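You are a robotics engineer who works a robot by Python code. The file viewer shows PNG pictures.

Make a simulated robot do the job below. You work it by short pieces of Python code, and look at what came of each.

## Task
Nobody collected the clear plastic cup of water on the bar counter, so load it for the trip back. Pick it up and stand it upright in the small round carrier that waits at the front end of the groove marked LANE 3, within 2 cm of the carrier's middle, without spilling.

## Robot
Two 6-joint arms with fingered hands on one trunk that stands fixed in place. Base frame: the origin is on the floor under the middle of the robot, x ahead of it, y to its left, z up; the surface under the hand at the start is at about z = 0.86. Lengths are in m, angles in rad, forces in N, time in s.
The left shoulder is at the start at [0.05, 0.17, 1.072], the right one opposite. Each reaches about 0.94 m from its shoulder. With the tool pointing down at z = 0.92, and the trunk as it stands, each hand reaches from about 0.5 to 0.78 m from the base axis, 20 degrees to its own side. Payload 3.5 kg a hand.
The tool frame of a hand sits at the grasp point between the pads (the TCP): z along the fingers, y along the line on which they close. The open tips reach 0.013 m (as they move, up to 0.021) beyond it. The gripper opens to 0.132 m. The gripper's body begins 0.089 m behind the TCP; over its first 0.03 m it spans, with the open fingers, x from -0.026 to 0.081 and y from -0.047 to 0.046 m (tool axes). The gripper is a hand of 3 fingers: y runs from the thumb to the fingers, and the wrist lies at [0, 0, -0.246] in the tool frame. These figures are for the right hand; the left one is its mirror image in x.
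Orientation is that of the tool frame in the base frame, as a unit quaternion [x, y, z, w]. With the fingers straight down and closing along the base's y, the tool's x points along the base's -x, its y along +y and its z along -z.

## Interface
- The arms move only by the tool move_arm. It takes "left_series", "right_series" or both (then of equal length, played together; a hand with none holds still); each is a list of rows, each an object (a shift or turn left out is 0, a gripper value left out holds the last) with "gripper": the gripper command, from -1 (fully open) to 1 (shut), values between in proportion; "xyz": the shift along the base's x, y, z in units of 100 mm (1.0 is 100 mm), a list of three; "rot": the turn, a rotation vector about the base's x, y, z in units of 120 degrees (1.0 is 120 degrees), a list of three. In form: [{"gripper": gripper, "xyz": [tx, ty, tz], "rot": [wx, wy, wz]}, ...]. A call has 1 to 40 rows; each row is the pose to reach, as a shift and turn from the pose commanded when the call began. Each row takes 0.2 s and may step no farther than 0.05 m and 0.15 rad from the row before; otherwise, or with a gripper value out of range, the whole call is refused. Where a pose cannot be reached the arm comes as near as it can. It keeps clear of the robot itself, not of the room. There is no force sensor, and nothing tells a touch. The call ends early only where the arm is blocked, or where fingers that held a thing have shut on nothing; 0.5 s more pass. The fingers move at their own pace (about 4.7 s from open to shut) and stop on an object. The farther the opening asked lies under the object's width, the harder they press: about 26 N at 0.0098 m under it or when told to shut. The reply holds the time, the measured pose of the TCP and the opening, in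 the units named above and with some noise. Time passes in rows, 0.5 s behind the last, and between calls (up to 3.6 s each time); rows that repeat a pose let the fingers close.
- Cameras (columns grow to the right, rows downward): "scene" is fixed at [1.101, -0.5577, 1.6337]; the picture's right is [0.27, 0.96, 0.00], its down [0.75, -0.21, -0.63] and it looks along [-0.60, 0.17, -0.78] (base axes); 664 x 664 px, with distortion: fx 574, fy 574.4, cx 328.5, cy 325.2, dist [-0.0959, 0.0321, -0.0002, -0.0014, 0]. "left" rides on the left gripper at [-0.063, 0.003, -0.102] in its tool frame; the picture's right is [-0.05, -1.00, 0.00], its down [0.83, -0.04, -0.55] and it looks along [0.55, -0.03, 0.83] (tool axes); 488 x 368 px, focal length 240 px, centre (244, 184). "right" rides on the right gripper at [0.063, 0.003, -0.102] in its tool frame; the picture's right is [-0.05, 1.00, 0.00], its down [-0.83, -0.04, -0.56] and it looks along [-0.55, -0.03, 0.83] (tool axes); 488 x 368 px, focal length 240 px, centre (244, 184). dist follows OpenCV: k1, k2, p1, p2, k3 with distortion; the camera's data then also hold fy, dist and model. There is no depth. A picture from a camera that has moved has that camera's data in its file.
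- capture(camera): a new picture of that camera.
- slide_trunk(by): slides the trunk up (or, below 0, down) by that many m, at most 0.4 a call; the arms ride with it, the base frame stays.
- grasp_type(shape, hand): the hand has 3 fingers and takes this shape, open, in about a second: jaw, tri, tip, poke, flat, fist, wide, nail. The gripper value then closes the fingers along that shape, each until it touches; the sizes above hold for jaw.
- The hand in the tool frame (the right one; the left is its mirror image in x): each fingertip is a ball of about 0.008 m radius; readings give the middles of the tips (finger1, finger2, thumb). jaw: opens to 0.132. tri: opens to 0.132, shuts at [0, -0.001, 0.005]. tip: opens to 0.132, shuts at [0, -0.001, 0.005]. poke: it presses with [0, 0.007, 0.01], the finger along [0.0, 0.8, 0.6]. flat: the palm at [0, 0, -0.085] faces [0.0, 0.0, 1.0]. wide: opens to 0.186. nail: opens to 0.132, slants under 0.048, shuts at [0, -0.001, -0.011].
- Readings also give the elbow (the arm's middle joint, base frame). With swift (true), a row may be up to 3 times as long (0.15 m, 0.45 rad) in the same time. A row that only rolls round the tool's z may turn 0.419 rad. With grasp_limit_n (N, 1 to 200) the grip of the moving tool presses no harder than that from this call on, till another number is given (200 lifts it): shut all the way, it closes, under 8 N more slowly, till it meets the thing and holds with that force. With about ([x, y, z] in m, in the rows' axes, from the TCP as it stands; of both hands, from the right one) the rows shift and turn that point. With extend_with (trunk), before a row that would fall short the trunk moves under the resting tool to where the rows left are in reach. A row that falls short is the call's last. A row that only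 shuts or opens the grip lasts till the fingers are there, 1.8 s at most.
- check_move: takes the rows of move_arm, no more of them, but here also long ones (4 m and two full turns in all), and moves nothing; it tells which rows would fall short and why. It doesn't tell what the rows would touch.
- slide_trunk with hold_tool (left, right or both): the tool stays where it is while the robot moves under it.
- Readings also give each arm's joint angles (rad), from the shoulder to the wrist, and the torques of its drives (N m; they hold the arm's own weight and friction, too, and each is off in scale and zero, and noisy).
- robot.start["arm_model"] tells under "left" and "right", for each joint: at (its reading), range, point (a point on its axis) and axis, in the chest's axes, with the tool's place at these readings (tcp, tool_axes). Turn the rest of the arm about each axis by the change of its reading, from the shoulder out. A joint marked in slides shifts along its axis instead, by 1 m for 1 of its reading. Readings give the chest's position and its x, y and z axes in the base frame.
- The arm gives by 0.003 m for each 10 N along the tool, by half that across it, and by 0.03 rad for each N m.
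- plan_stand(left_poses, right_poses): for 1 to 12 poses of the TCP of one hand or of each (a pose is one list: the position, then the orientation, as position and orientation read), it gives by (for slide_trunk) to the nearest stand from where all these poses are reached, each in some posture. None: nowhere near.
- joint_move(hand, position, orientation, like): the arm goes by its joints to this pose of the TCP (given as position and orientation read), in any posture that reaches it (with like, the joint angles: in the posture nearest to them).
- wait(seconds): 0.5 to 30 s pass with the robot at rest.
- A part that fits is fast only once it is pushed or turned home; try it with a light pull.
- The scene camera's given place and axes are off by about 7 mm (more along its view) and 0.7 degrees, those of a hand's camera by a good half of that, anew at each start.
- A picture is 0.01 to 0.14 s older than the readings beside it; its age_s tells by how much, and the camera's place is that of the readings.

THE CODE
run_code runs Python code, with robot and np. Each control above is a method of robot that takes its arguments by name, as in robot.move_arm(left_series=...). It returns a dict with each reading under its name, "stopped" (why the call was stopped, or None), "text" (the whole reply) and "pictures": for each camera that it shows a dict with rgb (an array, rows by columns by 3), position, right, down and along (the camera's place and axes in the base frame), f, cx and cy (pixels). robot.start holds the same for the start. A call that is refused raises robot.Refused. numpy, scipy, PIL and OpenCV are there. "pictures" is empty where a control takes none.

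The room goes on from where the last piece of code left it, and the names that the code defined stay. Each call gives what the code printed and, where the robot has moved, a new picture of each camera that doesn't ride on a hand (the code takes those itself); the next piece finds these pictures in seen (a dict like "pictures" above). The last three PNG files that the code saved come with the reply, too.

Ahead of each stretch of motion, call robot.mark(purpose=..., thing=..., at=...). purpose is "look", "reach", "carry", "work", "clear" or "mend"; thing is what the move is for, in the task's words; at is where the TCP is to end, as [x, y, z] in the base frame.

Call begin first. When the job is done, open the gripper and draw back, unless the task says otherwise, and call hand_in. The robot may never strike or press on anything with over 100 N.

Request:
begin()

```text
The code runs in /workdir/runs/start0.
time_s: 0.0
left_position: [0.5737, -0.046, 1.0876]
left_orientation: [0.0, 1.0, 0.0, 0.0]
left_finger_gap: 0.1318
left_shape: jaw
left_fingertips: [[-0.0119, 0.0738, 0.0046], [0.012, 0.0741, 0.0047], [0.0, -0.0754, 0.0042]]
left_joint angles: [-0.389, 2.004, 0.0, 0.204, 0.0, -2.004, 1.96]
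left_joint torques: [-0.56, 14.25, -2.02, 10.16, -0.09, 0.19, -0.23]
left_elbow: [0.4902, -0.0133, 1.2921]
right_position: [0.2198, -0.6829, 1.0183]
right_orientation: [0.0, 1.0, 0.001, 0.0]
right_finger_gap: 0.1318
right_shape: jaw
right_fingertips: [[0.0123, 0.0739, 0.0055], [-0.0118, 0.0741, 0.0053], [-0.0004, -0.0742, 0.0045]]
right_joint angles: [1.25, 1.915, 0.0, 0.154, 0.0, -1.915, -2.82]
right_joint torques: [-0.88, 12.88, 0.15, 8.17, 0.0, 0.06, 0.02]
right_elbow: [0.1888, -0.5898, 1.2324]
trunk travel left (down, up): [-0.557, 0.153]
chest position: [-0.0014, 0.0002, 1.071]
chest axes: [[1.0, 0.0, 0.0002], [0.0, 1.0, 0.0008], [-0.0002, -0.0008, 1.0]]
at 0 s; pictures: scene
```

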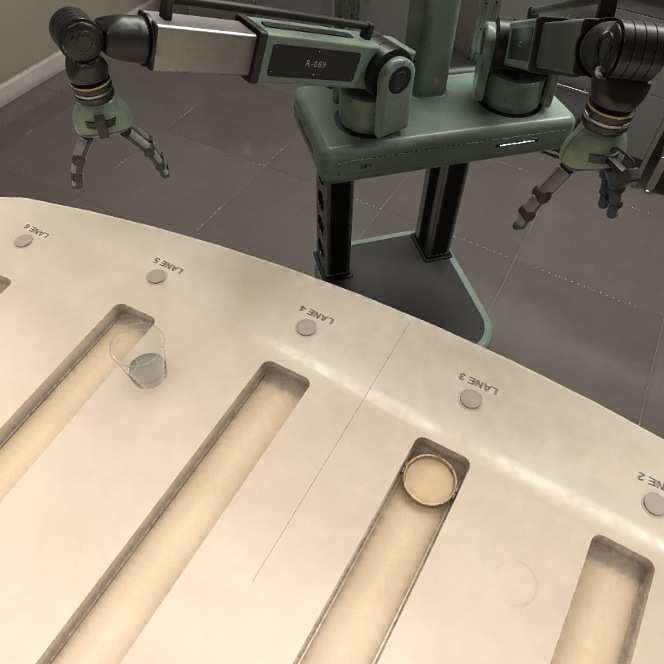

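```python
import cv2, json
from PIL import Image
print(robot.start.keys())
print(robot.start['arm_model'])
P={}
for c in ['scene','left','right']:
    r=robot.capture(camera=c)
    P[c]=r['pictures'][c]
    print(c,{k:v for k,v in P[c].items() if k!='rgb'})
s=P['scene']['rgb']
Image.fromarray(s).save('s0.png')
Image.fromarray(np.hstack([P['left']['rgb'],P['right']['rgb']])).resize((1952,736),Image.LANCZOS).save('h0.png')
a=Image.fromarray(s).crop((90,290,210,410)).resize((840,840),Image.BICUBIC)
b=Image.fromarray(s).crop((370,420,490,540)).resize((840,840),Image.BICUBIC)
Image.fromarray(np.hstack([a,b])).save('crop.png')
```

```text
dict_keys(['stopped', 'text', 'time_s', 'left_position', 'left_orientation', 'left_finger_gap', 'left_shape', 'left_fingertips', 'left_joint angles', 'left_joint torques', 'left_elbow', 'right_position', 'right_orientation', 'right_finger_gap', 'right_shape', 'right_fingertips', 'right_joint angles', 'right_joint torques', 'right_elbow', 'trunk travel left (down, up)', 'chest position', 'chest axes', 'pictures', 'arm_model'])
{'left': {'at': [-0.38938, 2.00364, 0.00017, 0.20351, 0.0, -2.00346, 1.96018], 'range': [[-1.8675, 1.8675], [0.66323, 2.40855], [0.0, 0.0], [0.0, 0.27925], [-2.86234, 2.86234], [-2.00713, 2.00713], [-3.00197, 3.00197]], 'point': [[0.0502, 0.1708, -0.1294], [0.0502, 0.1709, 0.0006], [0.3022, 0.0676, 0.1264], [0.4899, -0.0093, 0.2202], [0.4899, -0.0093, 0.2202], [0.5739, -0.0438, 0.2622], [0.5739, -0.0438, 0.1972]], 'axis': [[0.0002, 0.0008, 1.0], [-0.3796, -0.9251, 0.0008], [0.0, 0.0, 0.0], [0.8399, -0.3443, 0.4196], [-0.8399, 0.3443, -0.4196], [-0.3796, -0.9251, 0.0008], [0.0, 0.0009, 1.0]], 'slides': [False, False, False, True, False, False, False], 'tcp': [0.5739, -0.044, 0.0158], 'tool_axes': [[-1.0, 0.0, 0.0], [0.0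, 1.0, -0.0009], [0.0, -0.0009, -1.0]]}, 'right': {'at': [1.25, 1.91428, 0.0, 0.15272, 0.0, -1.91393, -2.82063], 'range': [[-1.8675, 1.8675], [0.66323, 2.40855], [0.0, 0.0], [0.0, 0.27925], [-2.86234, 2.86234], [-2.00713, 2.00713], [-3.00197, 3.00197]], 'point': [[0.0502, -0.1692, -0.1292], [0.0502, -0.1691, 0.0008], [0.1393, -0.4371, 0.102], [0.1906, -0.5914, 0.1603], [0.1906, -0.5914, 0.1603], [0.2203, -0.6808, 0.1941], [0.2203, -0.6808, 0.1291]], 'axis': [[-0.0002, -0.0008, -1.0], [-0.949, -0.3153, 0.0004], [0.0, 0.0, 0.0], [0.2969, -0.8933, 0.3374], [0.2969, -0.8933, 0.3374], [-0.949, -0.3153, 0.0004], [-0.0001, -0.001, -1.0]], 'slides': [False, False, False, True, False, False, False], 'tcp': [0.2202, -0.681, -0.0523], 'tool_axes': [[-1.0, 0.0002, 0.0001], [0.0002, 1.0, -0.001], [-0.0001, -0.001, -1.0]]}}
scene {'position': array([ 1.101 , -0.5577,  1.6337]), 'right': array([0.2734, 0.9619, 0.    ]), 'down': array([ 0.7483, -0.2127, -0.6283]), 'along': array([-0.6044,  0.1718, -0.778 ]), 'f': 574.0, 'cx': 328.5, 'cy': 325.2, 'fy': 574.4, 'dist': array([-0.0959,  0.0321, -0.0002, -0.0014,  0.    ]), 'model': 'radial', 'age_s': 0.112}
left {'position': array([ 0.6371, -0.0432,  1.1911]), 'right': array([ 0.0532, -0.9985, -0.    ]), 'down': array([-0.83  , -0.0443,  0.5561]), 'along': array([-0.5553, -0.0296, -0.8311]), 'f': 240.2, 'cx': 244.0, 'cy': 184.0, 'age_s': 0.045}
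right {'position': array([ 0.1563, -0.6797,  1.1192]), 'right': array([0.0521, 0.9986, 0.0024]), 'down': array([ 0.8294, -0.0446,  0.5568]), 'along': array([ 0.5561, -0.0271, -0.8307]), 'f': 240.2, 'cx': 244.0, 'cy': 184.0, 'age_s': 0.054}
at 0 s; pictures: s0.png, h0.png, crop.png
```

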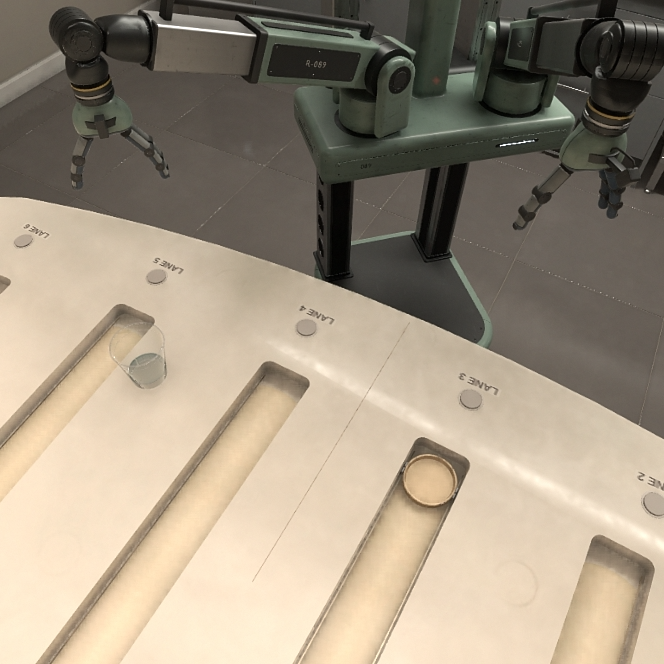

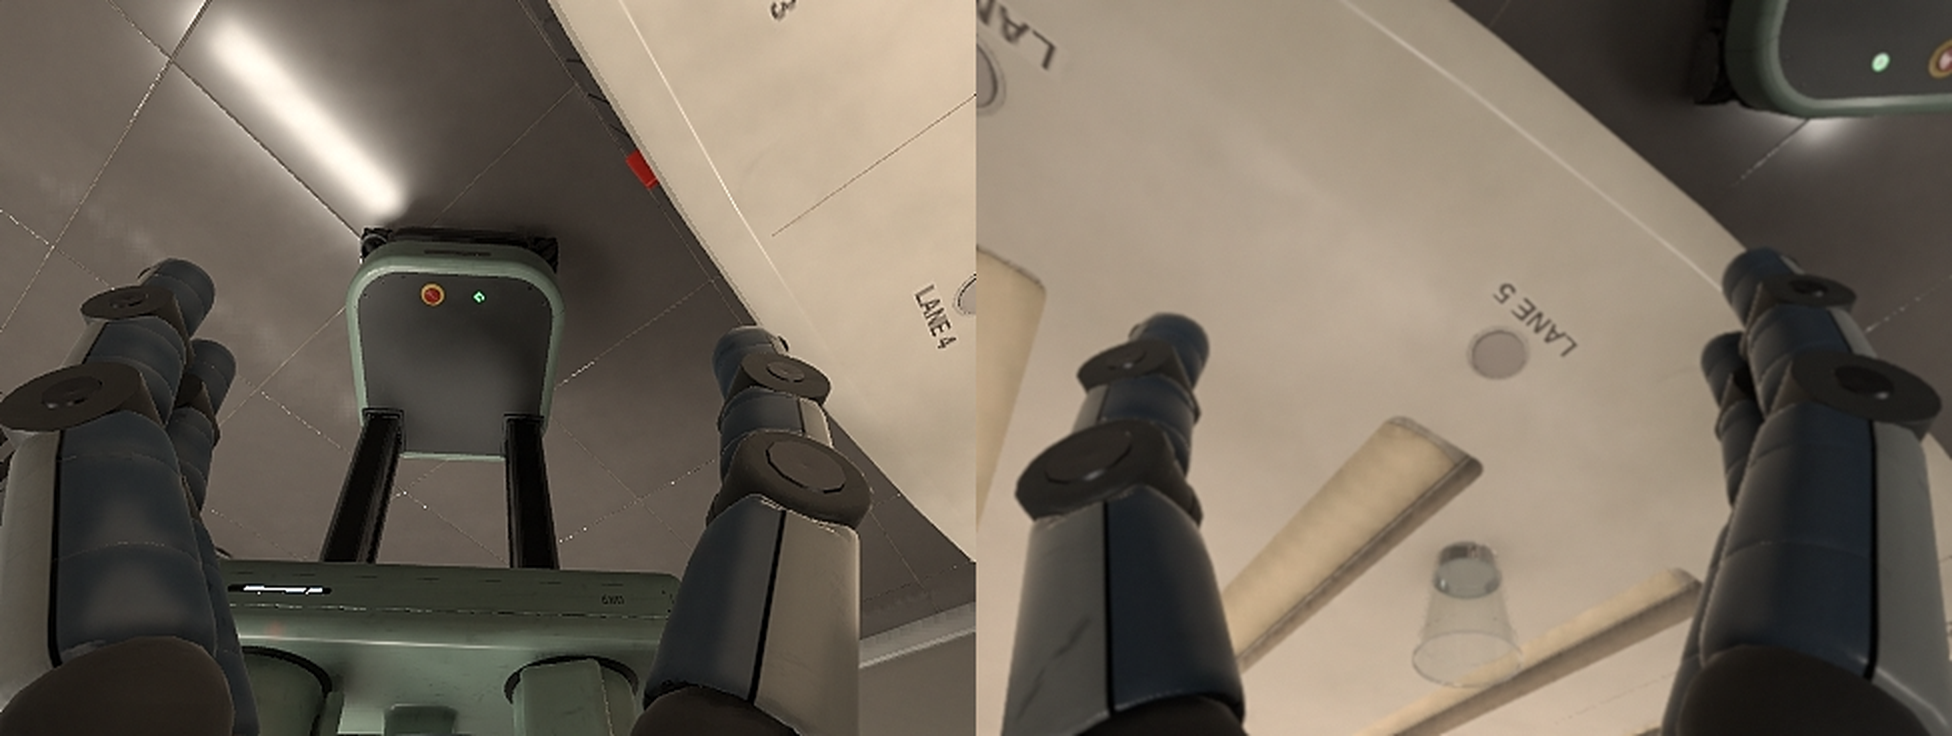

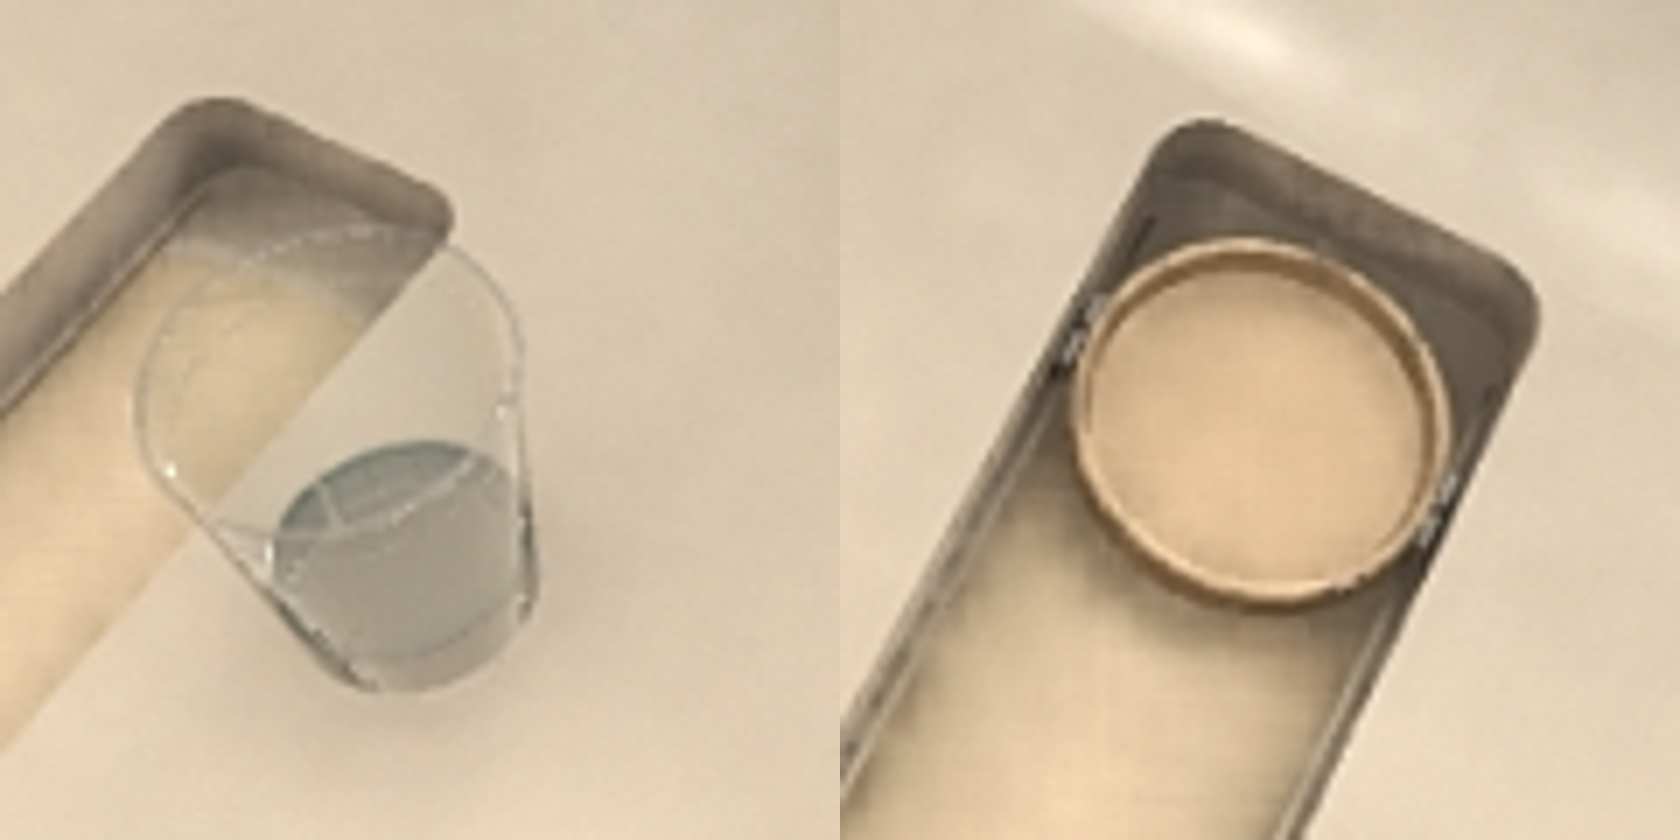

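```python
def avg(c,n=6):
    ims=[]
    for i in range(n):
        p=robot.capture(camera=c)['pictures'][c]; ims.append(p['rgb'].astype(float))
    p=dict(p); p['rgb']=np.clip(np.mean(ims,0),0,255).astype(np.uint8); return p
def K(p): return np.array([[p['f'],0,p['cx']],[0,p.get('fy',p['f']),p['cy']],[0,0,1.]])
def Rm(p):
    M=np.array([p['right'],p['down'],p['along']]).T
    u,s,v=np.linalg.svd(M); return u@v
def ray(p,uv):
    d=np.array(p.get('dist',np.zeros(5)),float)
    x=cv2.undistortPoints(np.array([[uv]],float),K(p),d)[0,0]
    v=Rm(p)@np.array([x[0],x[1],1]); return np.array(p['position'],float),v/np.linalg.norm(v)
def onz(p,uv,z):
    o,v=ray(p,uv); return o+v*(z-o[2])/v[2]
def proj(p,X):
    X=np.atleast_2d(X); c=(X-np.array(p['position']))@Rm(p)
    return cv2.projectPoints(c,np.zeros(3),np.zeros(3),K(p),np.array(p.get('dist',np.zeros(5)),float))[0][:,0]
def tri(*obs):
    A=np.zeros((3,3));b=np.zeros(3);rs=[ray(p,uv) for p,uv in obs]
    for o,v in rs:
        M=np.eye(3)-np.outer(v,v);A+=M;b+=M@o
    X=np.linalg.solve(A,b)
    return X,[np.linalg.norm(np.cross(X-o,v)) for o,v in rs]
def crop(p,box,k,gain=False):
    im=Image.fromarray(p['rgb']).crop(box).resize(((box[2]-box[0])*k,(box[3]-box[1])*k),Image.BICUBIC)
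    a=np.array(im)
    if gain:
        lo,hi=np.percentile(a,[0.5,99.8]); a=np.clip((a-lo)/(hi-lo)*255,0,255).astype(np.uint8)
    return a
S0=avg('scene');R0=avg('right');L0=avg('left')
np.set_printoptions(precision=4,suppress=True)
print('btn5',tri((S0,(155.5,276)),(R0,((1498-976)/2,353/2))))
print('scratch end',tri((S0,(408,323)),(L0,(773/2,236/2))))
print('cup base',onz(S0,(149.5,375),0.86), 'carrier',onz(S0,(430,480),0.86))
Image.fromarray(crop(R0,(200,255,290,355),9,True)).save('a.png')
Image.fromarray(crop(S0,(95,305,185,405),9,True)).save('b.png')
```

```text
btn5 (array([ 0.311 , -0.6658,  0.8734]), [np.float64(0.0008664962831658889), np.float64(0.0008664962831654616)])
scratch end (array([ 0.5347, -0.2511,  0.8582]), [np.float64(0.00252176124872767), np.float64(0.0025217612487276777)])
cup base [ 0.5206 -0.6965  0.86  ] carrier [ 0.8143 -0.3246  0.86  ]
at 0 s; pictures: a.png, b.png
```

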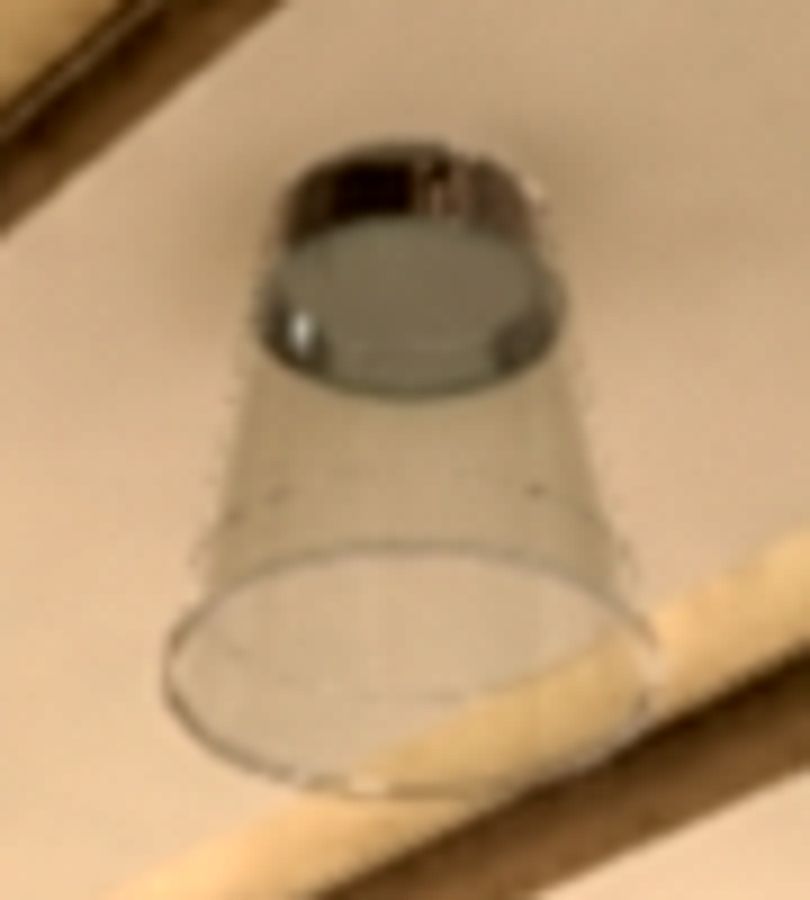

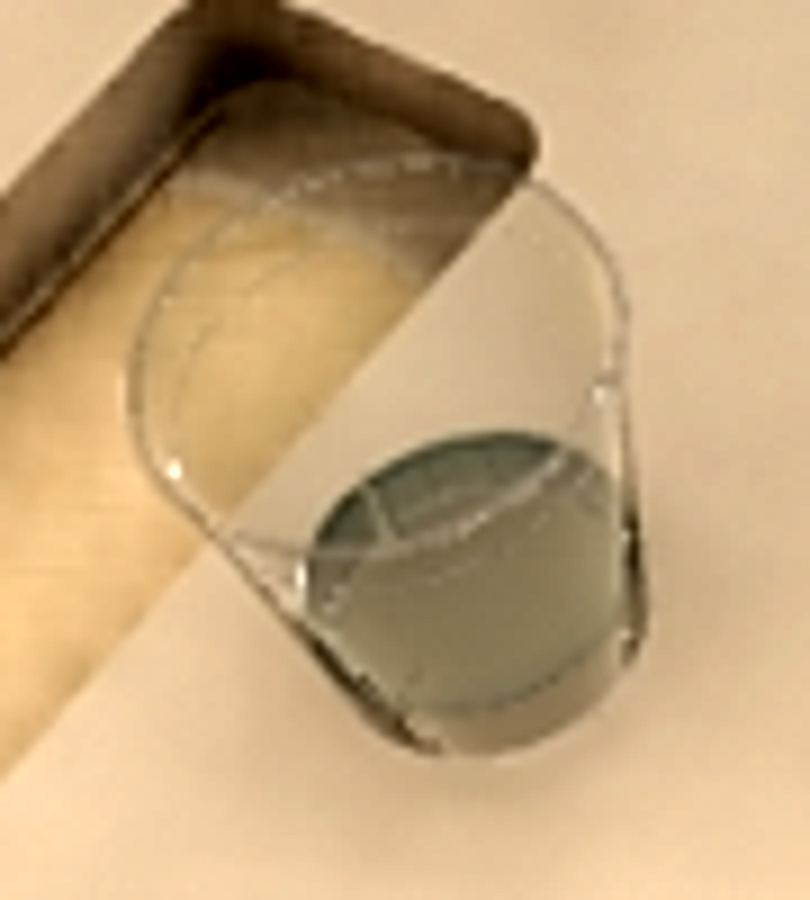

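```python
from scipy.optimize import least_squares
def px(pts,x0,y0,k): return [((x+.5)/k+x0-.5,(y+.5)/k+y0-.5) for x,y in pts]
rimR=px([(165,665),(200,605),(300,558),(420,544),(540,565),(620,607),(662,675),(630,735),(480,792),(380,793),(260,768),(195,725)],200,255,9)
rimS=px([(130,390),(160,300),(230,225),(320,180),(420,158),(530,178),(600,240),(626,320),(608,395),(555,460),(470,520),(380,550),(300,555),(220,535),(150,465)],95,305,9)
watR=px([(257,310),(290,245),(410,213),(520,240),(565,305),(520,372),(410,400),(300,372)],200,255,9)
watS=px([(305,590),(335,510),(410,452),(500,430),(590,455),(632,540),(610,625),(540,688),(440,713),(350,680)],95,305,9)
def fitc(obs,x0,fixz=None):
    def res(x):
        z=x[2] if fixz is None else fixz
        return [np.linalg.norm(onz(p,uv,z)[:2]-x[:2])-x[3] for p,pts in obs for uv in pts]
    r=least_squares(res,x0); return r.x,np.std(r.fun)
print('rim',fitc([(R0,rimR),(S0,rimS)],[.52,-.69,.96,.04]))
print('water',fitc([(R0,watR),(S0,watS)],[.52,-.69,.89,.03]))
for z in [.95,.96,.97,.98]:
    print(z,fitc([(R0,rimR)],[.52,-.69,z,.04],z),fitc([(S0,rimS)],[.52,-.69,z,.04],z))
carS=px([(1072-840,400),(1100-840,310),(1170-840,250),(1245-840,236),(1340-840,262),(1420-840,340),(1451-840,440),(1420-840,535),(1350-840,585),(1280-840,597),(1180-840,572),(1100-840,495)],370,420,7)
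for z in [.85,.86,.87,.88]:
    print(z,fitc([(S0,carS)],[.81,-.32,z,.04],z))
baseR=px([(280,215),(320,165),(410,140),(500,165),(540,215)],200,255,9)
baseS=px([(370,725),(430,752),(500,757),(580,722),(635,665),(648,610)],95,305,9)
for z in [.85,.86,.87,.88]:
    print(z,fitc([(R0,baseR)],[.52,-.69,z,.025],z),fitc([(S0,baseS)],[.52,-.69,z,.025],z))
Image.fromarray(crop(R0,(0,0,488,368),3,True)).save('a.png')
Image.fromarray(crop(S0,(0,190,340,440),5,True)).save('b.png')
Image.fromarray(crop(S0,(385,425,485,525),9,True)).save('c.png')
```

```text
rim (array([ 0.524 , -0.6954,  0.9485,  0.0409]), np.float64(0.0009931856580477896))
water (array([ 0.5236, -0.6956,  0.8844,  0.0295]), np.float64(0.000833489069434761))
0.95 (array([ 0.5207, -0.6961,  0.98  ,  0.0397]), np.float64(0.000672983356042757)) (array([ 0.5251, -0.6945,  0.9497,  0.0414]), np.float64(0.00032262757954931964))
0.96 (array([ 0.4992, -0.6952,  0.9606,  0.0374]), np.float64(0.0006332089260185595)) (array([ 0.5335, -0.6925,  0.96  ,  0.0408]), np.float64(0.0003179087324037657))
0.97 (array([ 0.4776, -0.6942,  1.0836,  0.035 ]), np.float64(0.0005934344959904023)) (array([ 0.5419, -0.6905,  0.9548,  0.0402]), np.float64(0.0003131898852529485))
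0.98 (array([ 0.4561, -0.6932,  1.0004,  0.0327]), np.float64(0.0005536600660946186)) (array([ 0.5503, -0.6885,  0.9596,  0.0396]), np.float64(0.00030847103810355893))
0.85 (array([ 0.8084, -0.3211,  0.85  ,  0.0398]), np.float64(0.00047953547002791054))
0.86 (array([ 0.8121, -0.3241,  0.86  ,  0.0393]), np.float64(0.0004734166047129527))
0.87 (array([ 0.8159, -0.3272,  0.8722,  0.0388]), np.float64(0.0004672977394826616))
0.88 (array([ 0.8196, -0.3302,  2.1233,  0.0383]), np.float64(0.00046117887464827673))
0.85 (array([ 0.5474, -0.6975,  0.85  ,  0.0265]), np.float64(0.0002992042218468017)) (array([ 0.5119, -0.698 , -0.3622,  0.0282]), np.float64(0.0003002835823786136))
0.86 (array([ 0.5329, -0.6968,  0.86  ,  0.0255]), np.float64(0.0002880896520672061)) (array([ 0.5195, -0.6962, -0.3593,  0.0279]), np.float64(0.0002964519684579359))
0.87 (array([ 0.5184, -0.6962,  0.87  ,  0.0245]), np.float64(0.00027697508218300383)) (array([ 0.527 , -0.6944,  0.889 ,  0.0275]), np.float64(0.0002926203545447095))
0.88 (array([ 0.5038, -0.6955,  0.88  ,  0.0236]), np.float64(0.0002658605121397661)) (array([ 0.5345, -0.6926,  0.8419,  0.0271]), np.float64(0.0002887887417690797))
at 0 s; pictures: a.png, b.png, c.png
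```

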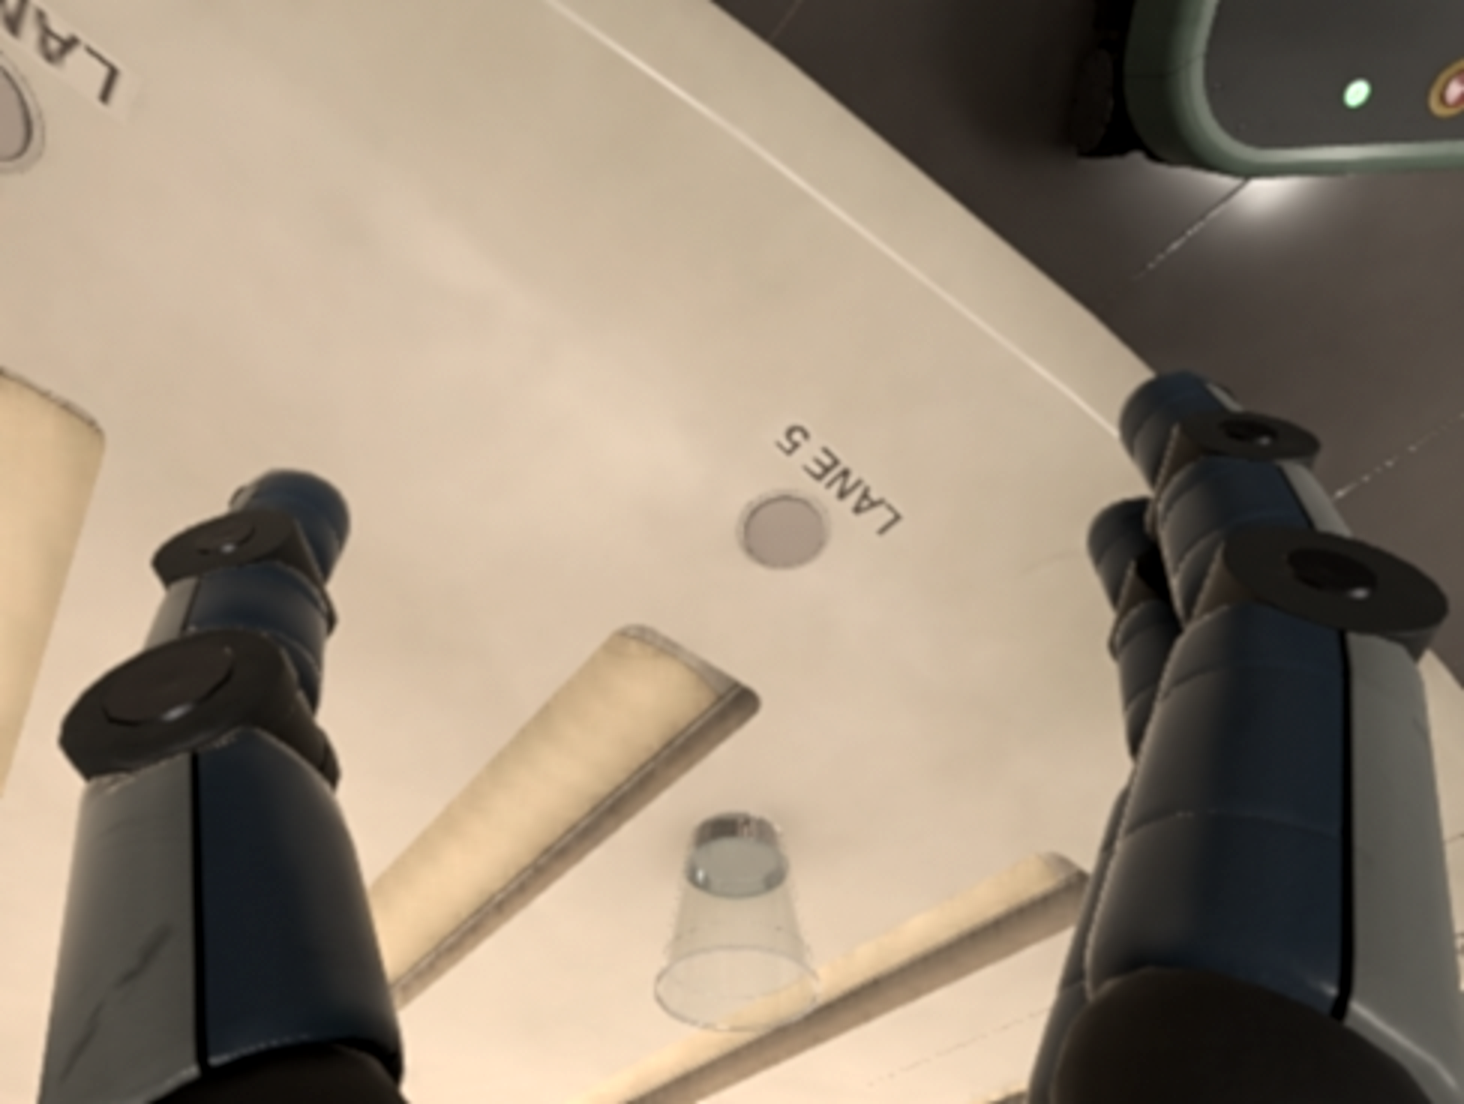

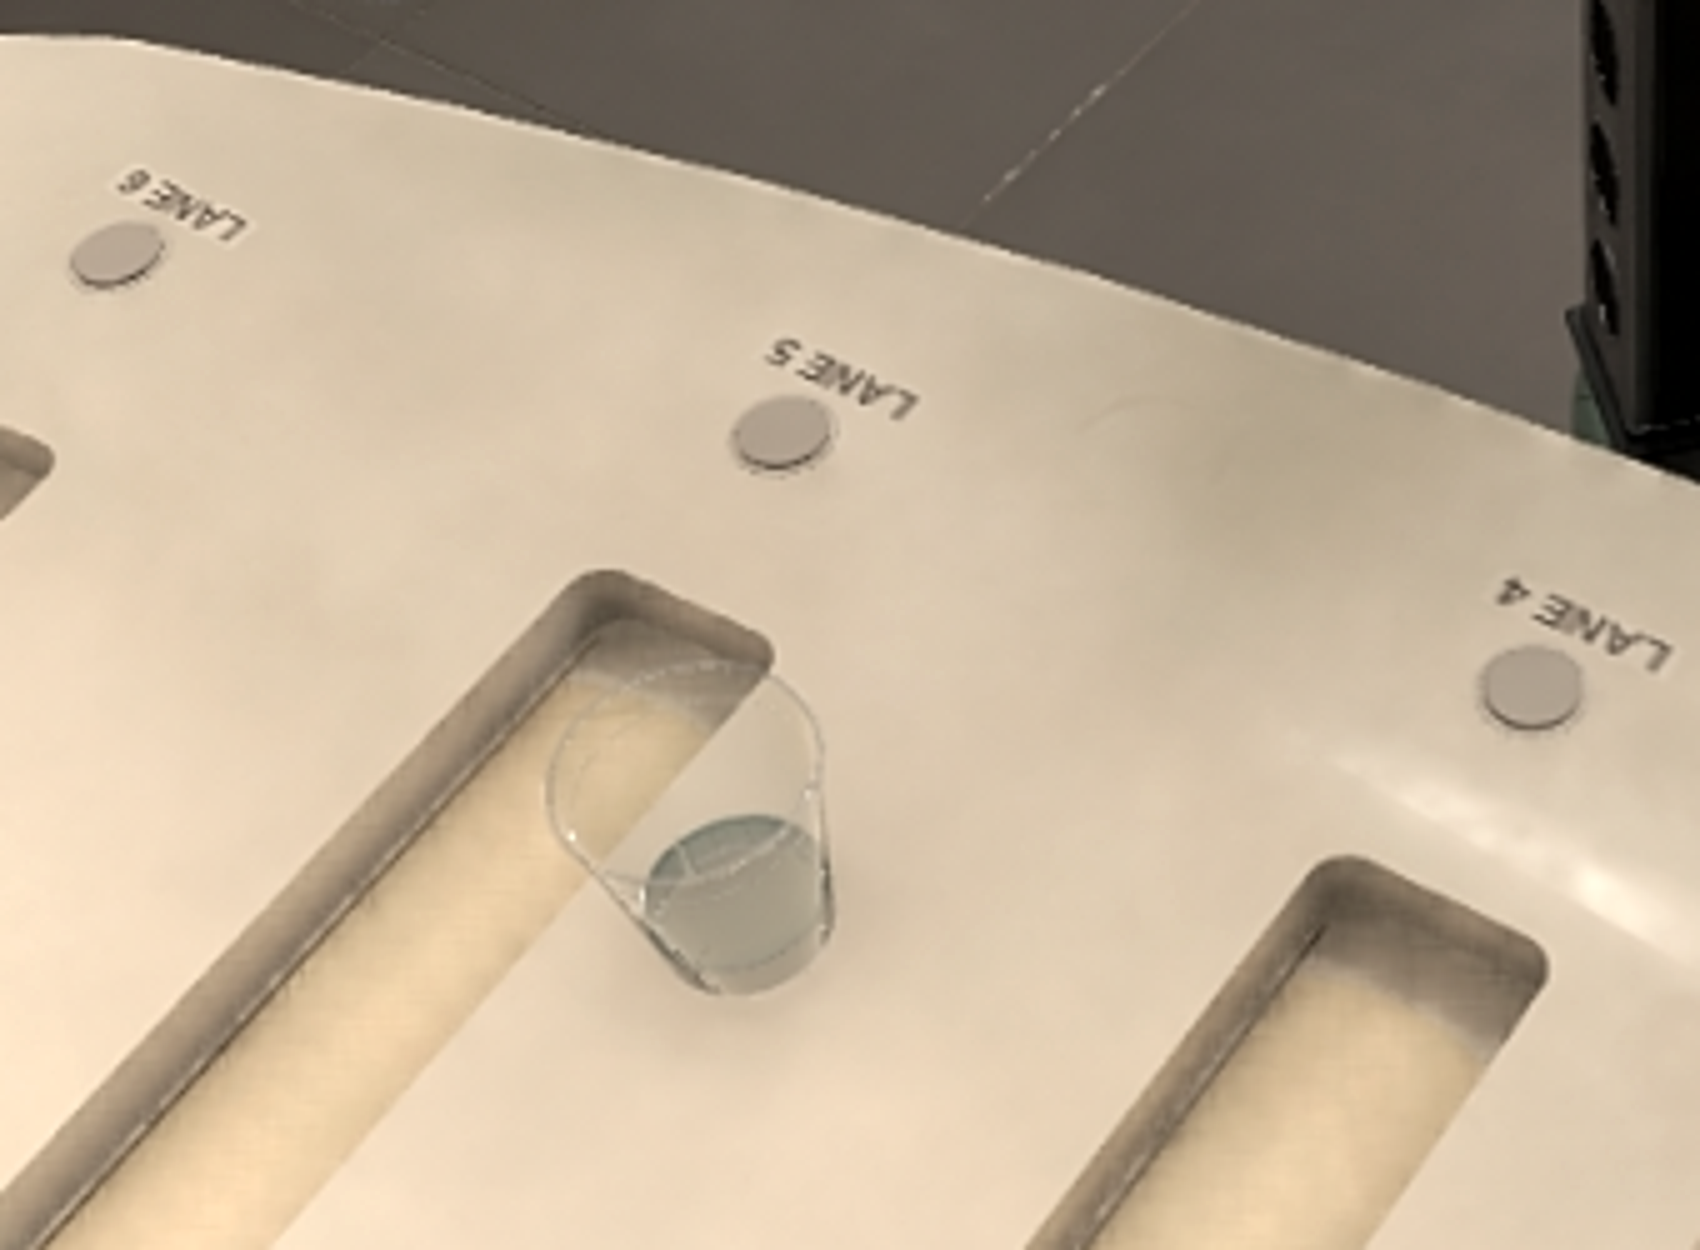

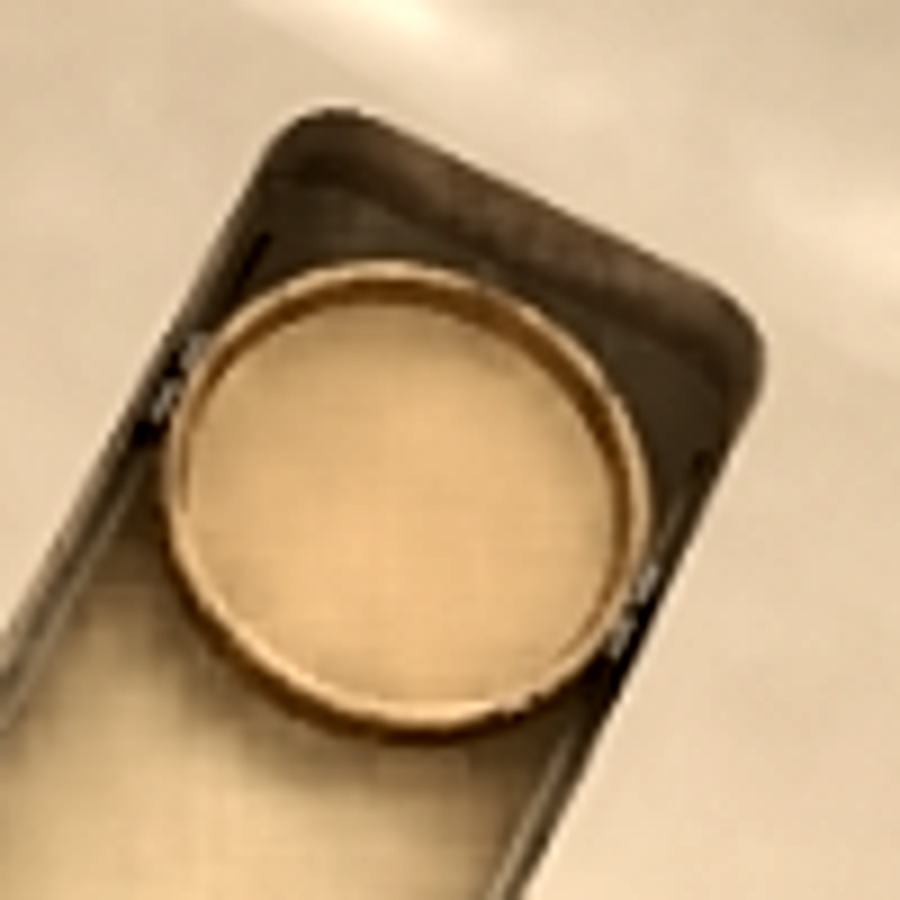

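```python
from scipy.spatial.transform import Rotation as Rot, Slerp
Image.fromarray(np.hstack([crop(S0,(50,70,190,200),6,True),crop(S0,(505,110,645,240),6,True)])).save('a.png')
def toolR(az,th):
    az,th=np.radians([az,th]); h=np.array([np.cos(az),np.sin(az),0]); up=np.array([0,0,1.])
    z=h*np.sin(th)-up*np.cos(th); x=-h*np.cos(th)-up*np.sin(th)
    return Rot.from_matrix(np.array([x,np.cross(z,x),z]).T)
AM=robot.start['arm_model']['right']
def fk(q):
    p=np.array(AM['tcp']);R=np.array(AM['tool_axes']).T
    for i in range(6,-1,-1):
        d=q[i]-AM['at'][i];ax=np.array(AM['axis'][i]);pt=np.array(AM['point'][i])
        if np.linalg.norm(ax)==0: continue
        if AM['slides'][i]: p=p+ax*d
        else:
            M=Rot.from_rotvec(ax*d).as_matrix();p=pt+M@(p-pt);R=M@R
    return p+np.array(robot.start['chest position']),R
def ik(p,R,q0):
    def res(q):
        pp,RR=fk(q);return np.r_[pp-p,0.3*Rot.from_matrix(RR@R.as_matrix().T).as_rotvec(),q[2]]
    return least_squares(res,q0).x
q=np.array(AM['at'])
p0=np.array(robot.start['right_position']);Rs=Rot.from_quat(robot.start['right_orientation'])
for az in [-10,-15,-25]:
    RG=toolR(az,52); q=np.array(AM['at'])
    G=np.array([.524,-.695,.917]);pre=G-0.11*RG.as_matrix()[:,2]
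    print(az,pre,(RG*Rs.inv()).magnitude())
    sl=Slerp([0,1],Rot.concatenate([Rs,RG]))
    for t in [.25,.5,.75,1]:
        q=ik(p0+(pre-p0)*t,sl(t),q);print('  ',q)
    for p in [G,G+[0,0,.05],[.67,-.51,.97],[.812,-.324,.96],[.812,-.324,.905]]:
        q=ik(np.array(p),RG,q);print('  >',q)
```

```text
-10 [ 0.4386 -0.6799  0.9847] 0.9232261549628966
   [ 1.2467  1.8913 -0.      0.1444  0.2122 -1.792  -2.7197]
   [ 1.2367  1.8489 -0.      0.1293  0.4051 -1.6306 -2.6552]
   [ 1.2147  1.7832 -0.      0.1134  0.5896 -1.4363 -2.6345]
   [ 1.1765  1.6946 -0.      0.101   0.7861 -1.2187 -2.6694]
  > [ 1.0476  1.5649  0.      0.1484  0.7785 -1.036  -2.6694]
  > [ 1.0476  1.6526 -0.      0.1503  0.7452 -1.0996 -2.6003]
  > [ 0.6207  1.6648 -0.      0.1109  0.4645 -0.8634 -2.1713]
  > [ 0.2091  1.6391  0.      0.166   0.0416 -0.7321 -1.6224]
  > [ 0.2091  1.5452  0.      0.1649  0.0465 -0.6382 -1.6288]
-15 [ 0.4403 -0.6726  0.9847] 0.9422991422804391
   [ 1.2425  1.8937 -0.      0.1403  0.206  -1.7828 -2.6974]
   [ 1.2267  1.8535 -0.      0.1203  0.3881 -1.6071 -2.6105]
   [ 1.1968  1.7891 -0.      0.099   0.5575 -1.3916 -2.5659]
   [ 1.1481  1.6995  0.      0.0813  0.7359 -1.1432 -2.576 ]
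  > [ 1.027   1.5648 -0.      0.136   0.7285 -0.9622 -2.576 ]
  > [ 1.0271  1.6545 -0.      0.138   0.6906 -1.0303 -2.5064]
  > [ 0.5908  1.666   0.      0.1045  0.3571 -0.8179 -2.0272]
  > [ 0.1802  1.6391 -0.      0.1664 -0.0951 -0.7353 -1.4492]
  > [ 0.1801  1.5452  0.      0.1653 -0.1067 -0.6419 -1.4343]
-25 [ 0.4454 -0.6584  0.9847] 1.0007875042233247
   [ 1.2325  1.8983 -0.      0.1325  0.1918 -1.7648 -2.6517]
   [ 1.202   1.8625  0.      0.1036  0.3477 -1.5616 -2.5161]
   [ 1.1513  1.8003 -0.      0.0731  0.4759 -1.3058 -2.4139]
   [ 1.0744  1.7089  0.      0.0478  0.593  -0.9982 -2.3488]
  > [ 0.9778  1.5646  0.      0.1154  0.5866 -0.8246 -2.3488]
  > [ 0.9778  1.6578 -0.      0.1175  0.544  -0.9034 -2.2832]
  > [ 0.527   1.6673 -0.      0.0975  0.104  -0.7645 -1.7013]
  > [ 0.1238  1.6384 -0.      0.1731 -0.3487 -0.786  -1.1223]
  > [ 0.1237  1.5456  0.      0.1719 -0.3851 -0.6993 -1.073 ]
at 0 s; pictures: a.png
```

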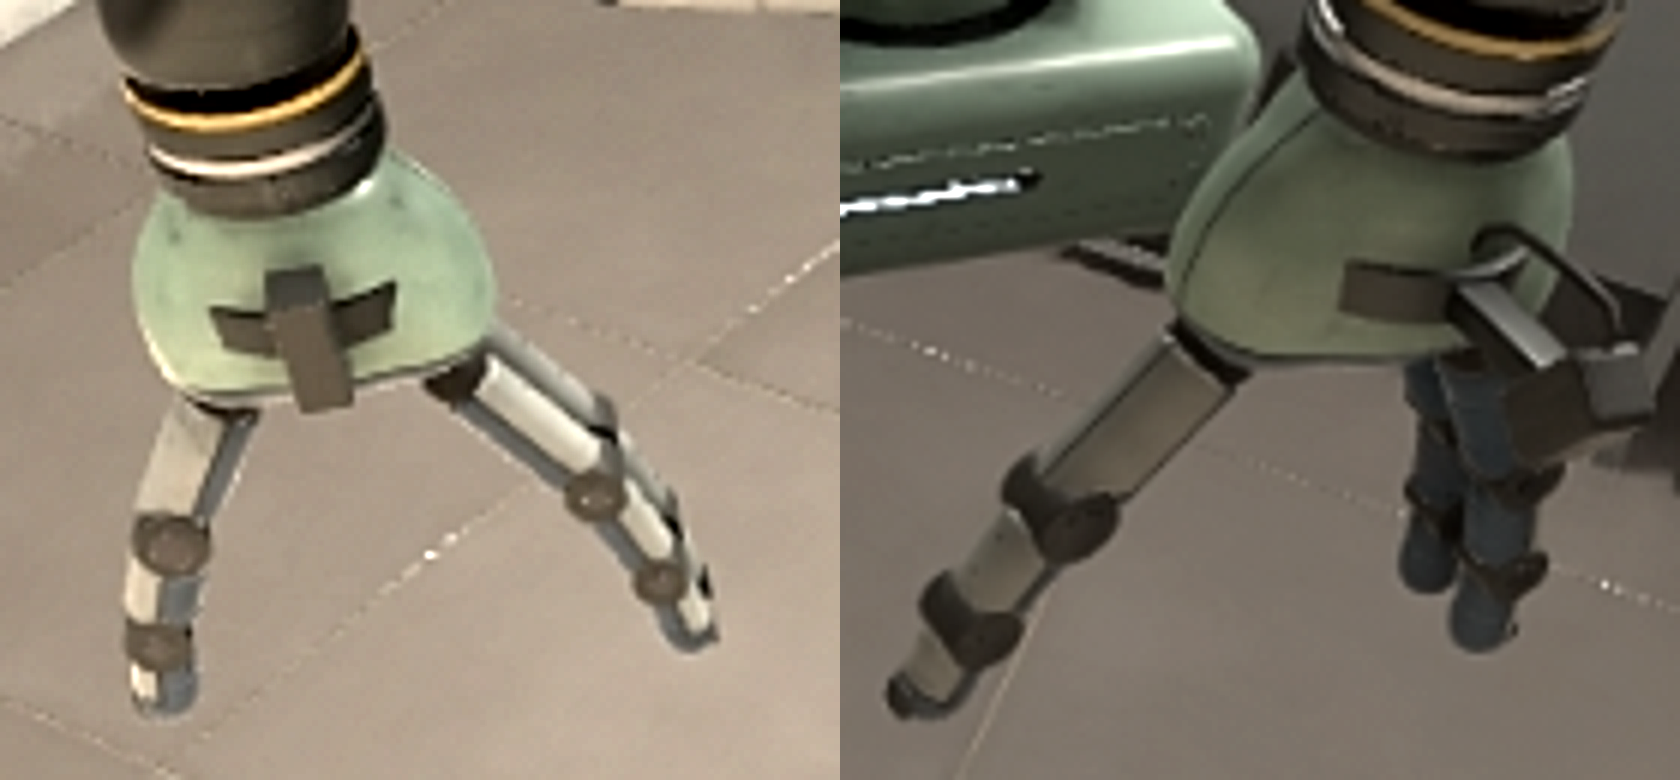

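```python
def tips(r,h):
    return np.array(r[h+'_position'])+Rot.from_quat(r[h+'_orientation']).apply(r[h+'_fingertips'])
def over(p,box,k,pts=[],circ=[],gain=True):
    a=crop(p,box,k,gain).copy()
    def T(uv): return (uv+.5-np.array(box[:2]))*k-.5
    for X in pts:
        uv=T(proj(p,X)[0]); d=(X-p['position'])@p['along']
        cv2.circle(a,tuple(int(v) for v in uv),int(0.008/d*p['f']*k),(255,0,0),1)
    for c in circ:
        t=np.linspace(0,2*np.pi,48)
        X=np.c_[c[0]+c[3]*np.cos(t),c[1]+c[3]*np.sin(t),c[2]+0*t]
        for uv in T(proj(p,X)): cv2.circle(a,tuple(int(v) for v in uv),1,(0,0,255),-1)
    return a
st=robot.start
Image.fromarray(np.hstack([over(S0,(50,70,190,200),6,tips(st,'right')),over(S0,(505,110,645,240),6,tips(st,'left'))])).save('a.png')
Image.fromarray(over(R0,(0,0,488,368),3,tips(st,'right'))).save('b.png')
RG=toolR(-10,52);zt=RG.as_matrix()[:,2]
G=np.array([.524,-.695,.917]);pre=G-0.10*zt
cmdp=np.array([0.2198,-0.6829,1.018]);cmdR=Rot.from_quat([0,1,0,0])
def rows(ps,Rs_,g=None):
    out=[]
    for i,(p,R) in enumerate(zip(ps,Rs_)):
        d={'xyz':((np.array(p)-cmdp)*10).tolist(),'rot':((R*cmdR.inv()).as_rotvec()/np.radians(120)).tolist()}
        if g is not None: d['gripper']=float(g if np.isscalar(g) else g[i])
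        out.append(d)
    return out
def ease(n): 
    t=np.arange(1,n+1)/n; return 0.5-0.5*np.cos(np.pi*t)
s=ease(12);sl=Slerp([0,1],Rot.concatenate([cmdR,RG]))
ps=[cmdp+(pre-cmdp)*t+np.array([0,0,0.012*np.sin(np.pi*t)]) for t in s];rr=[sl(t) for t in s]
print(pre);print(robot.check_move(right_series=rows(ps,rr,-1))['text'])
```

```text
[ 0.4464 -0.6813  0.9786]
every row is in reach
right fingertips at the last pose, as now bent (base frame): [[0.456, -0.607, 0.967], [0.471, -0.609, 0.986], [0.437, -0.755, 0.977]]
at 0 s; pictures: scene, a.png, b.png
```

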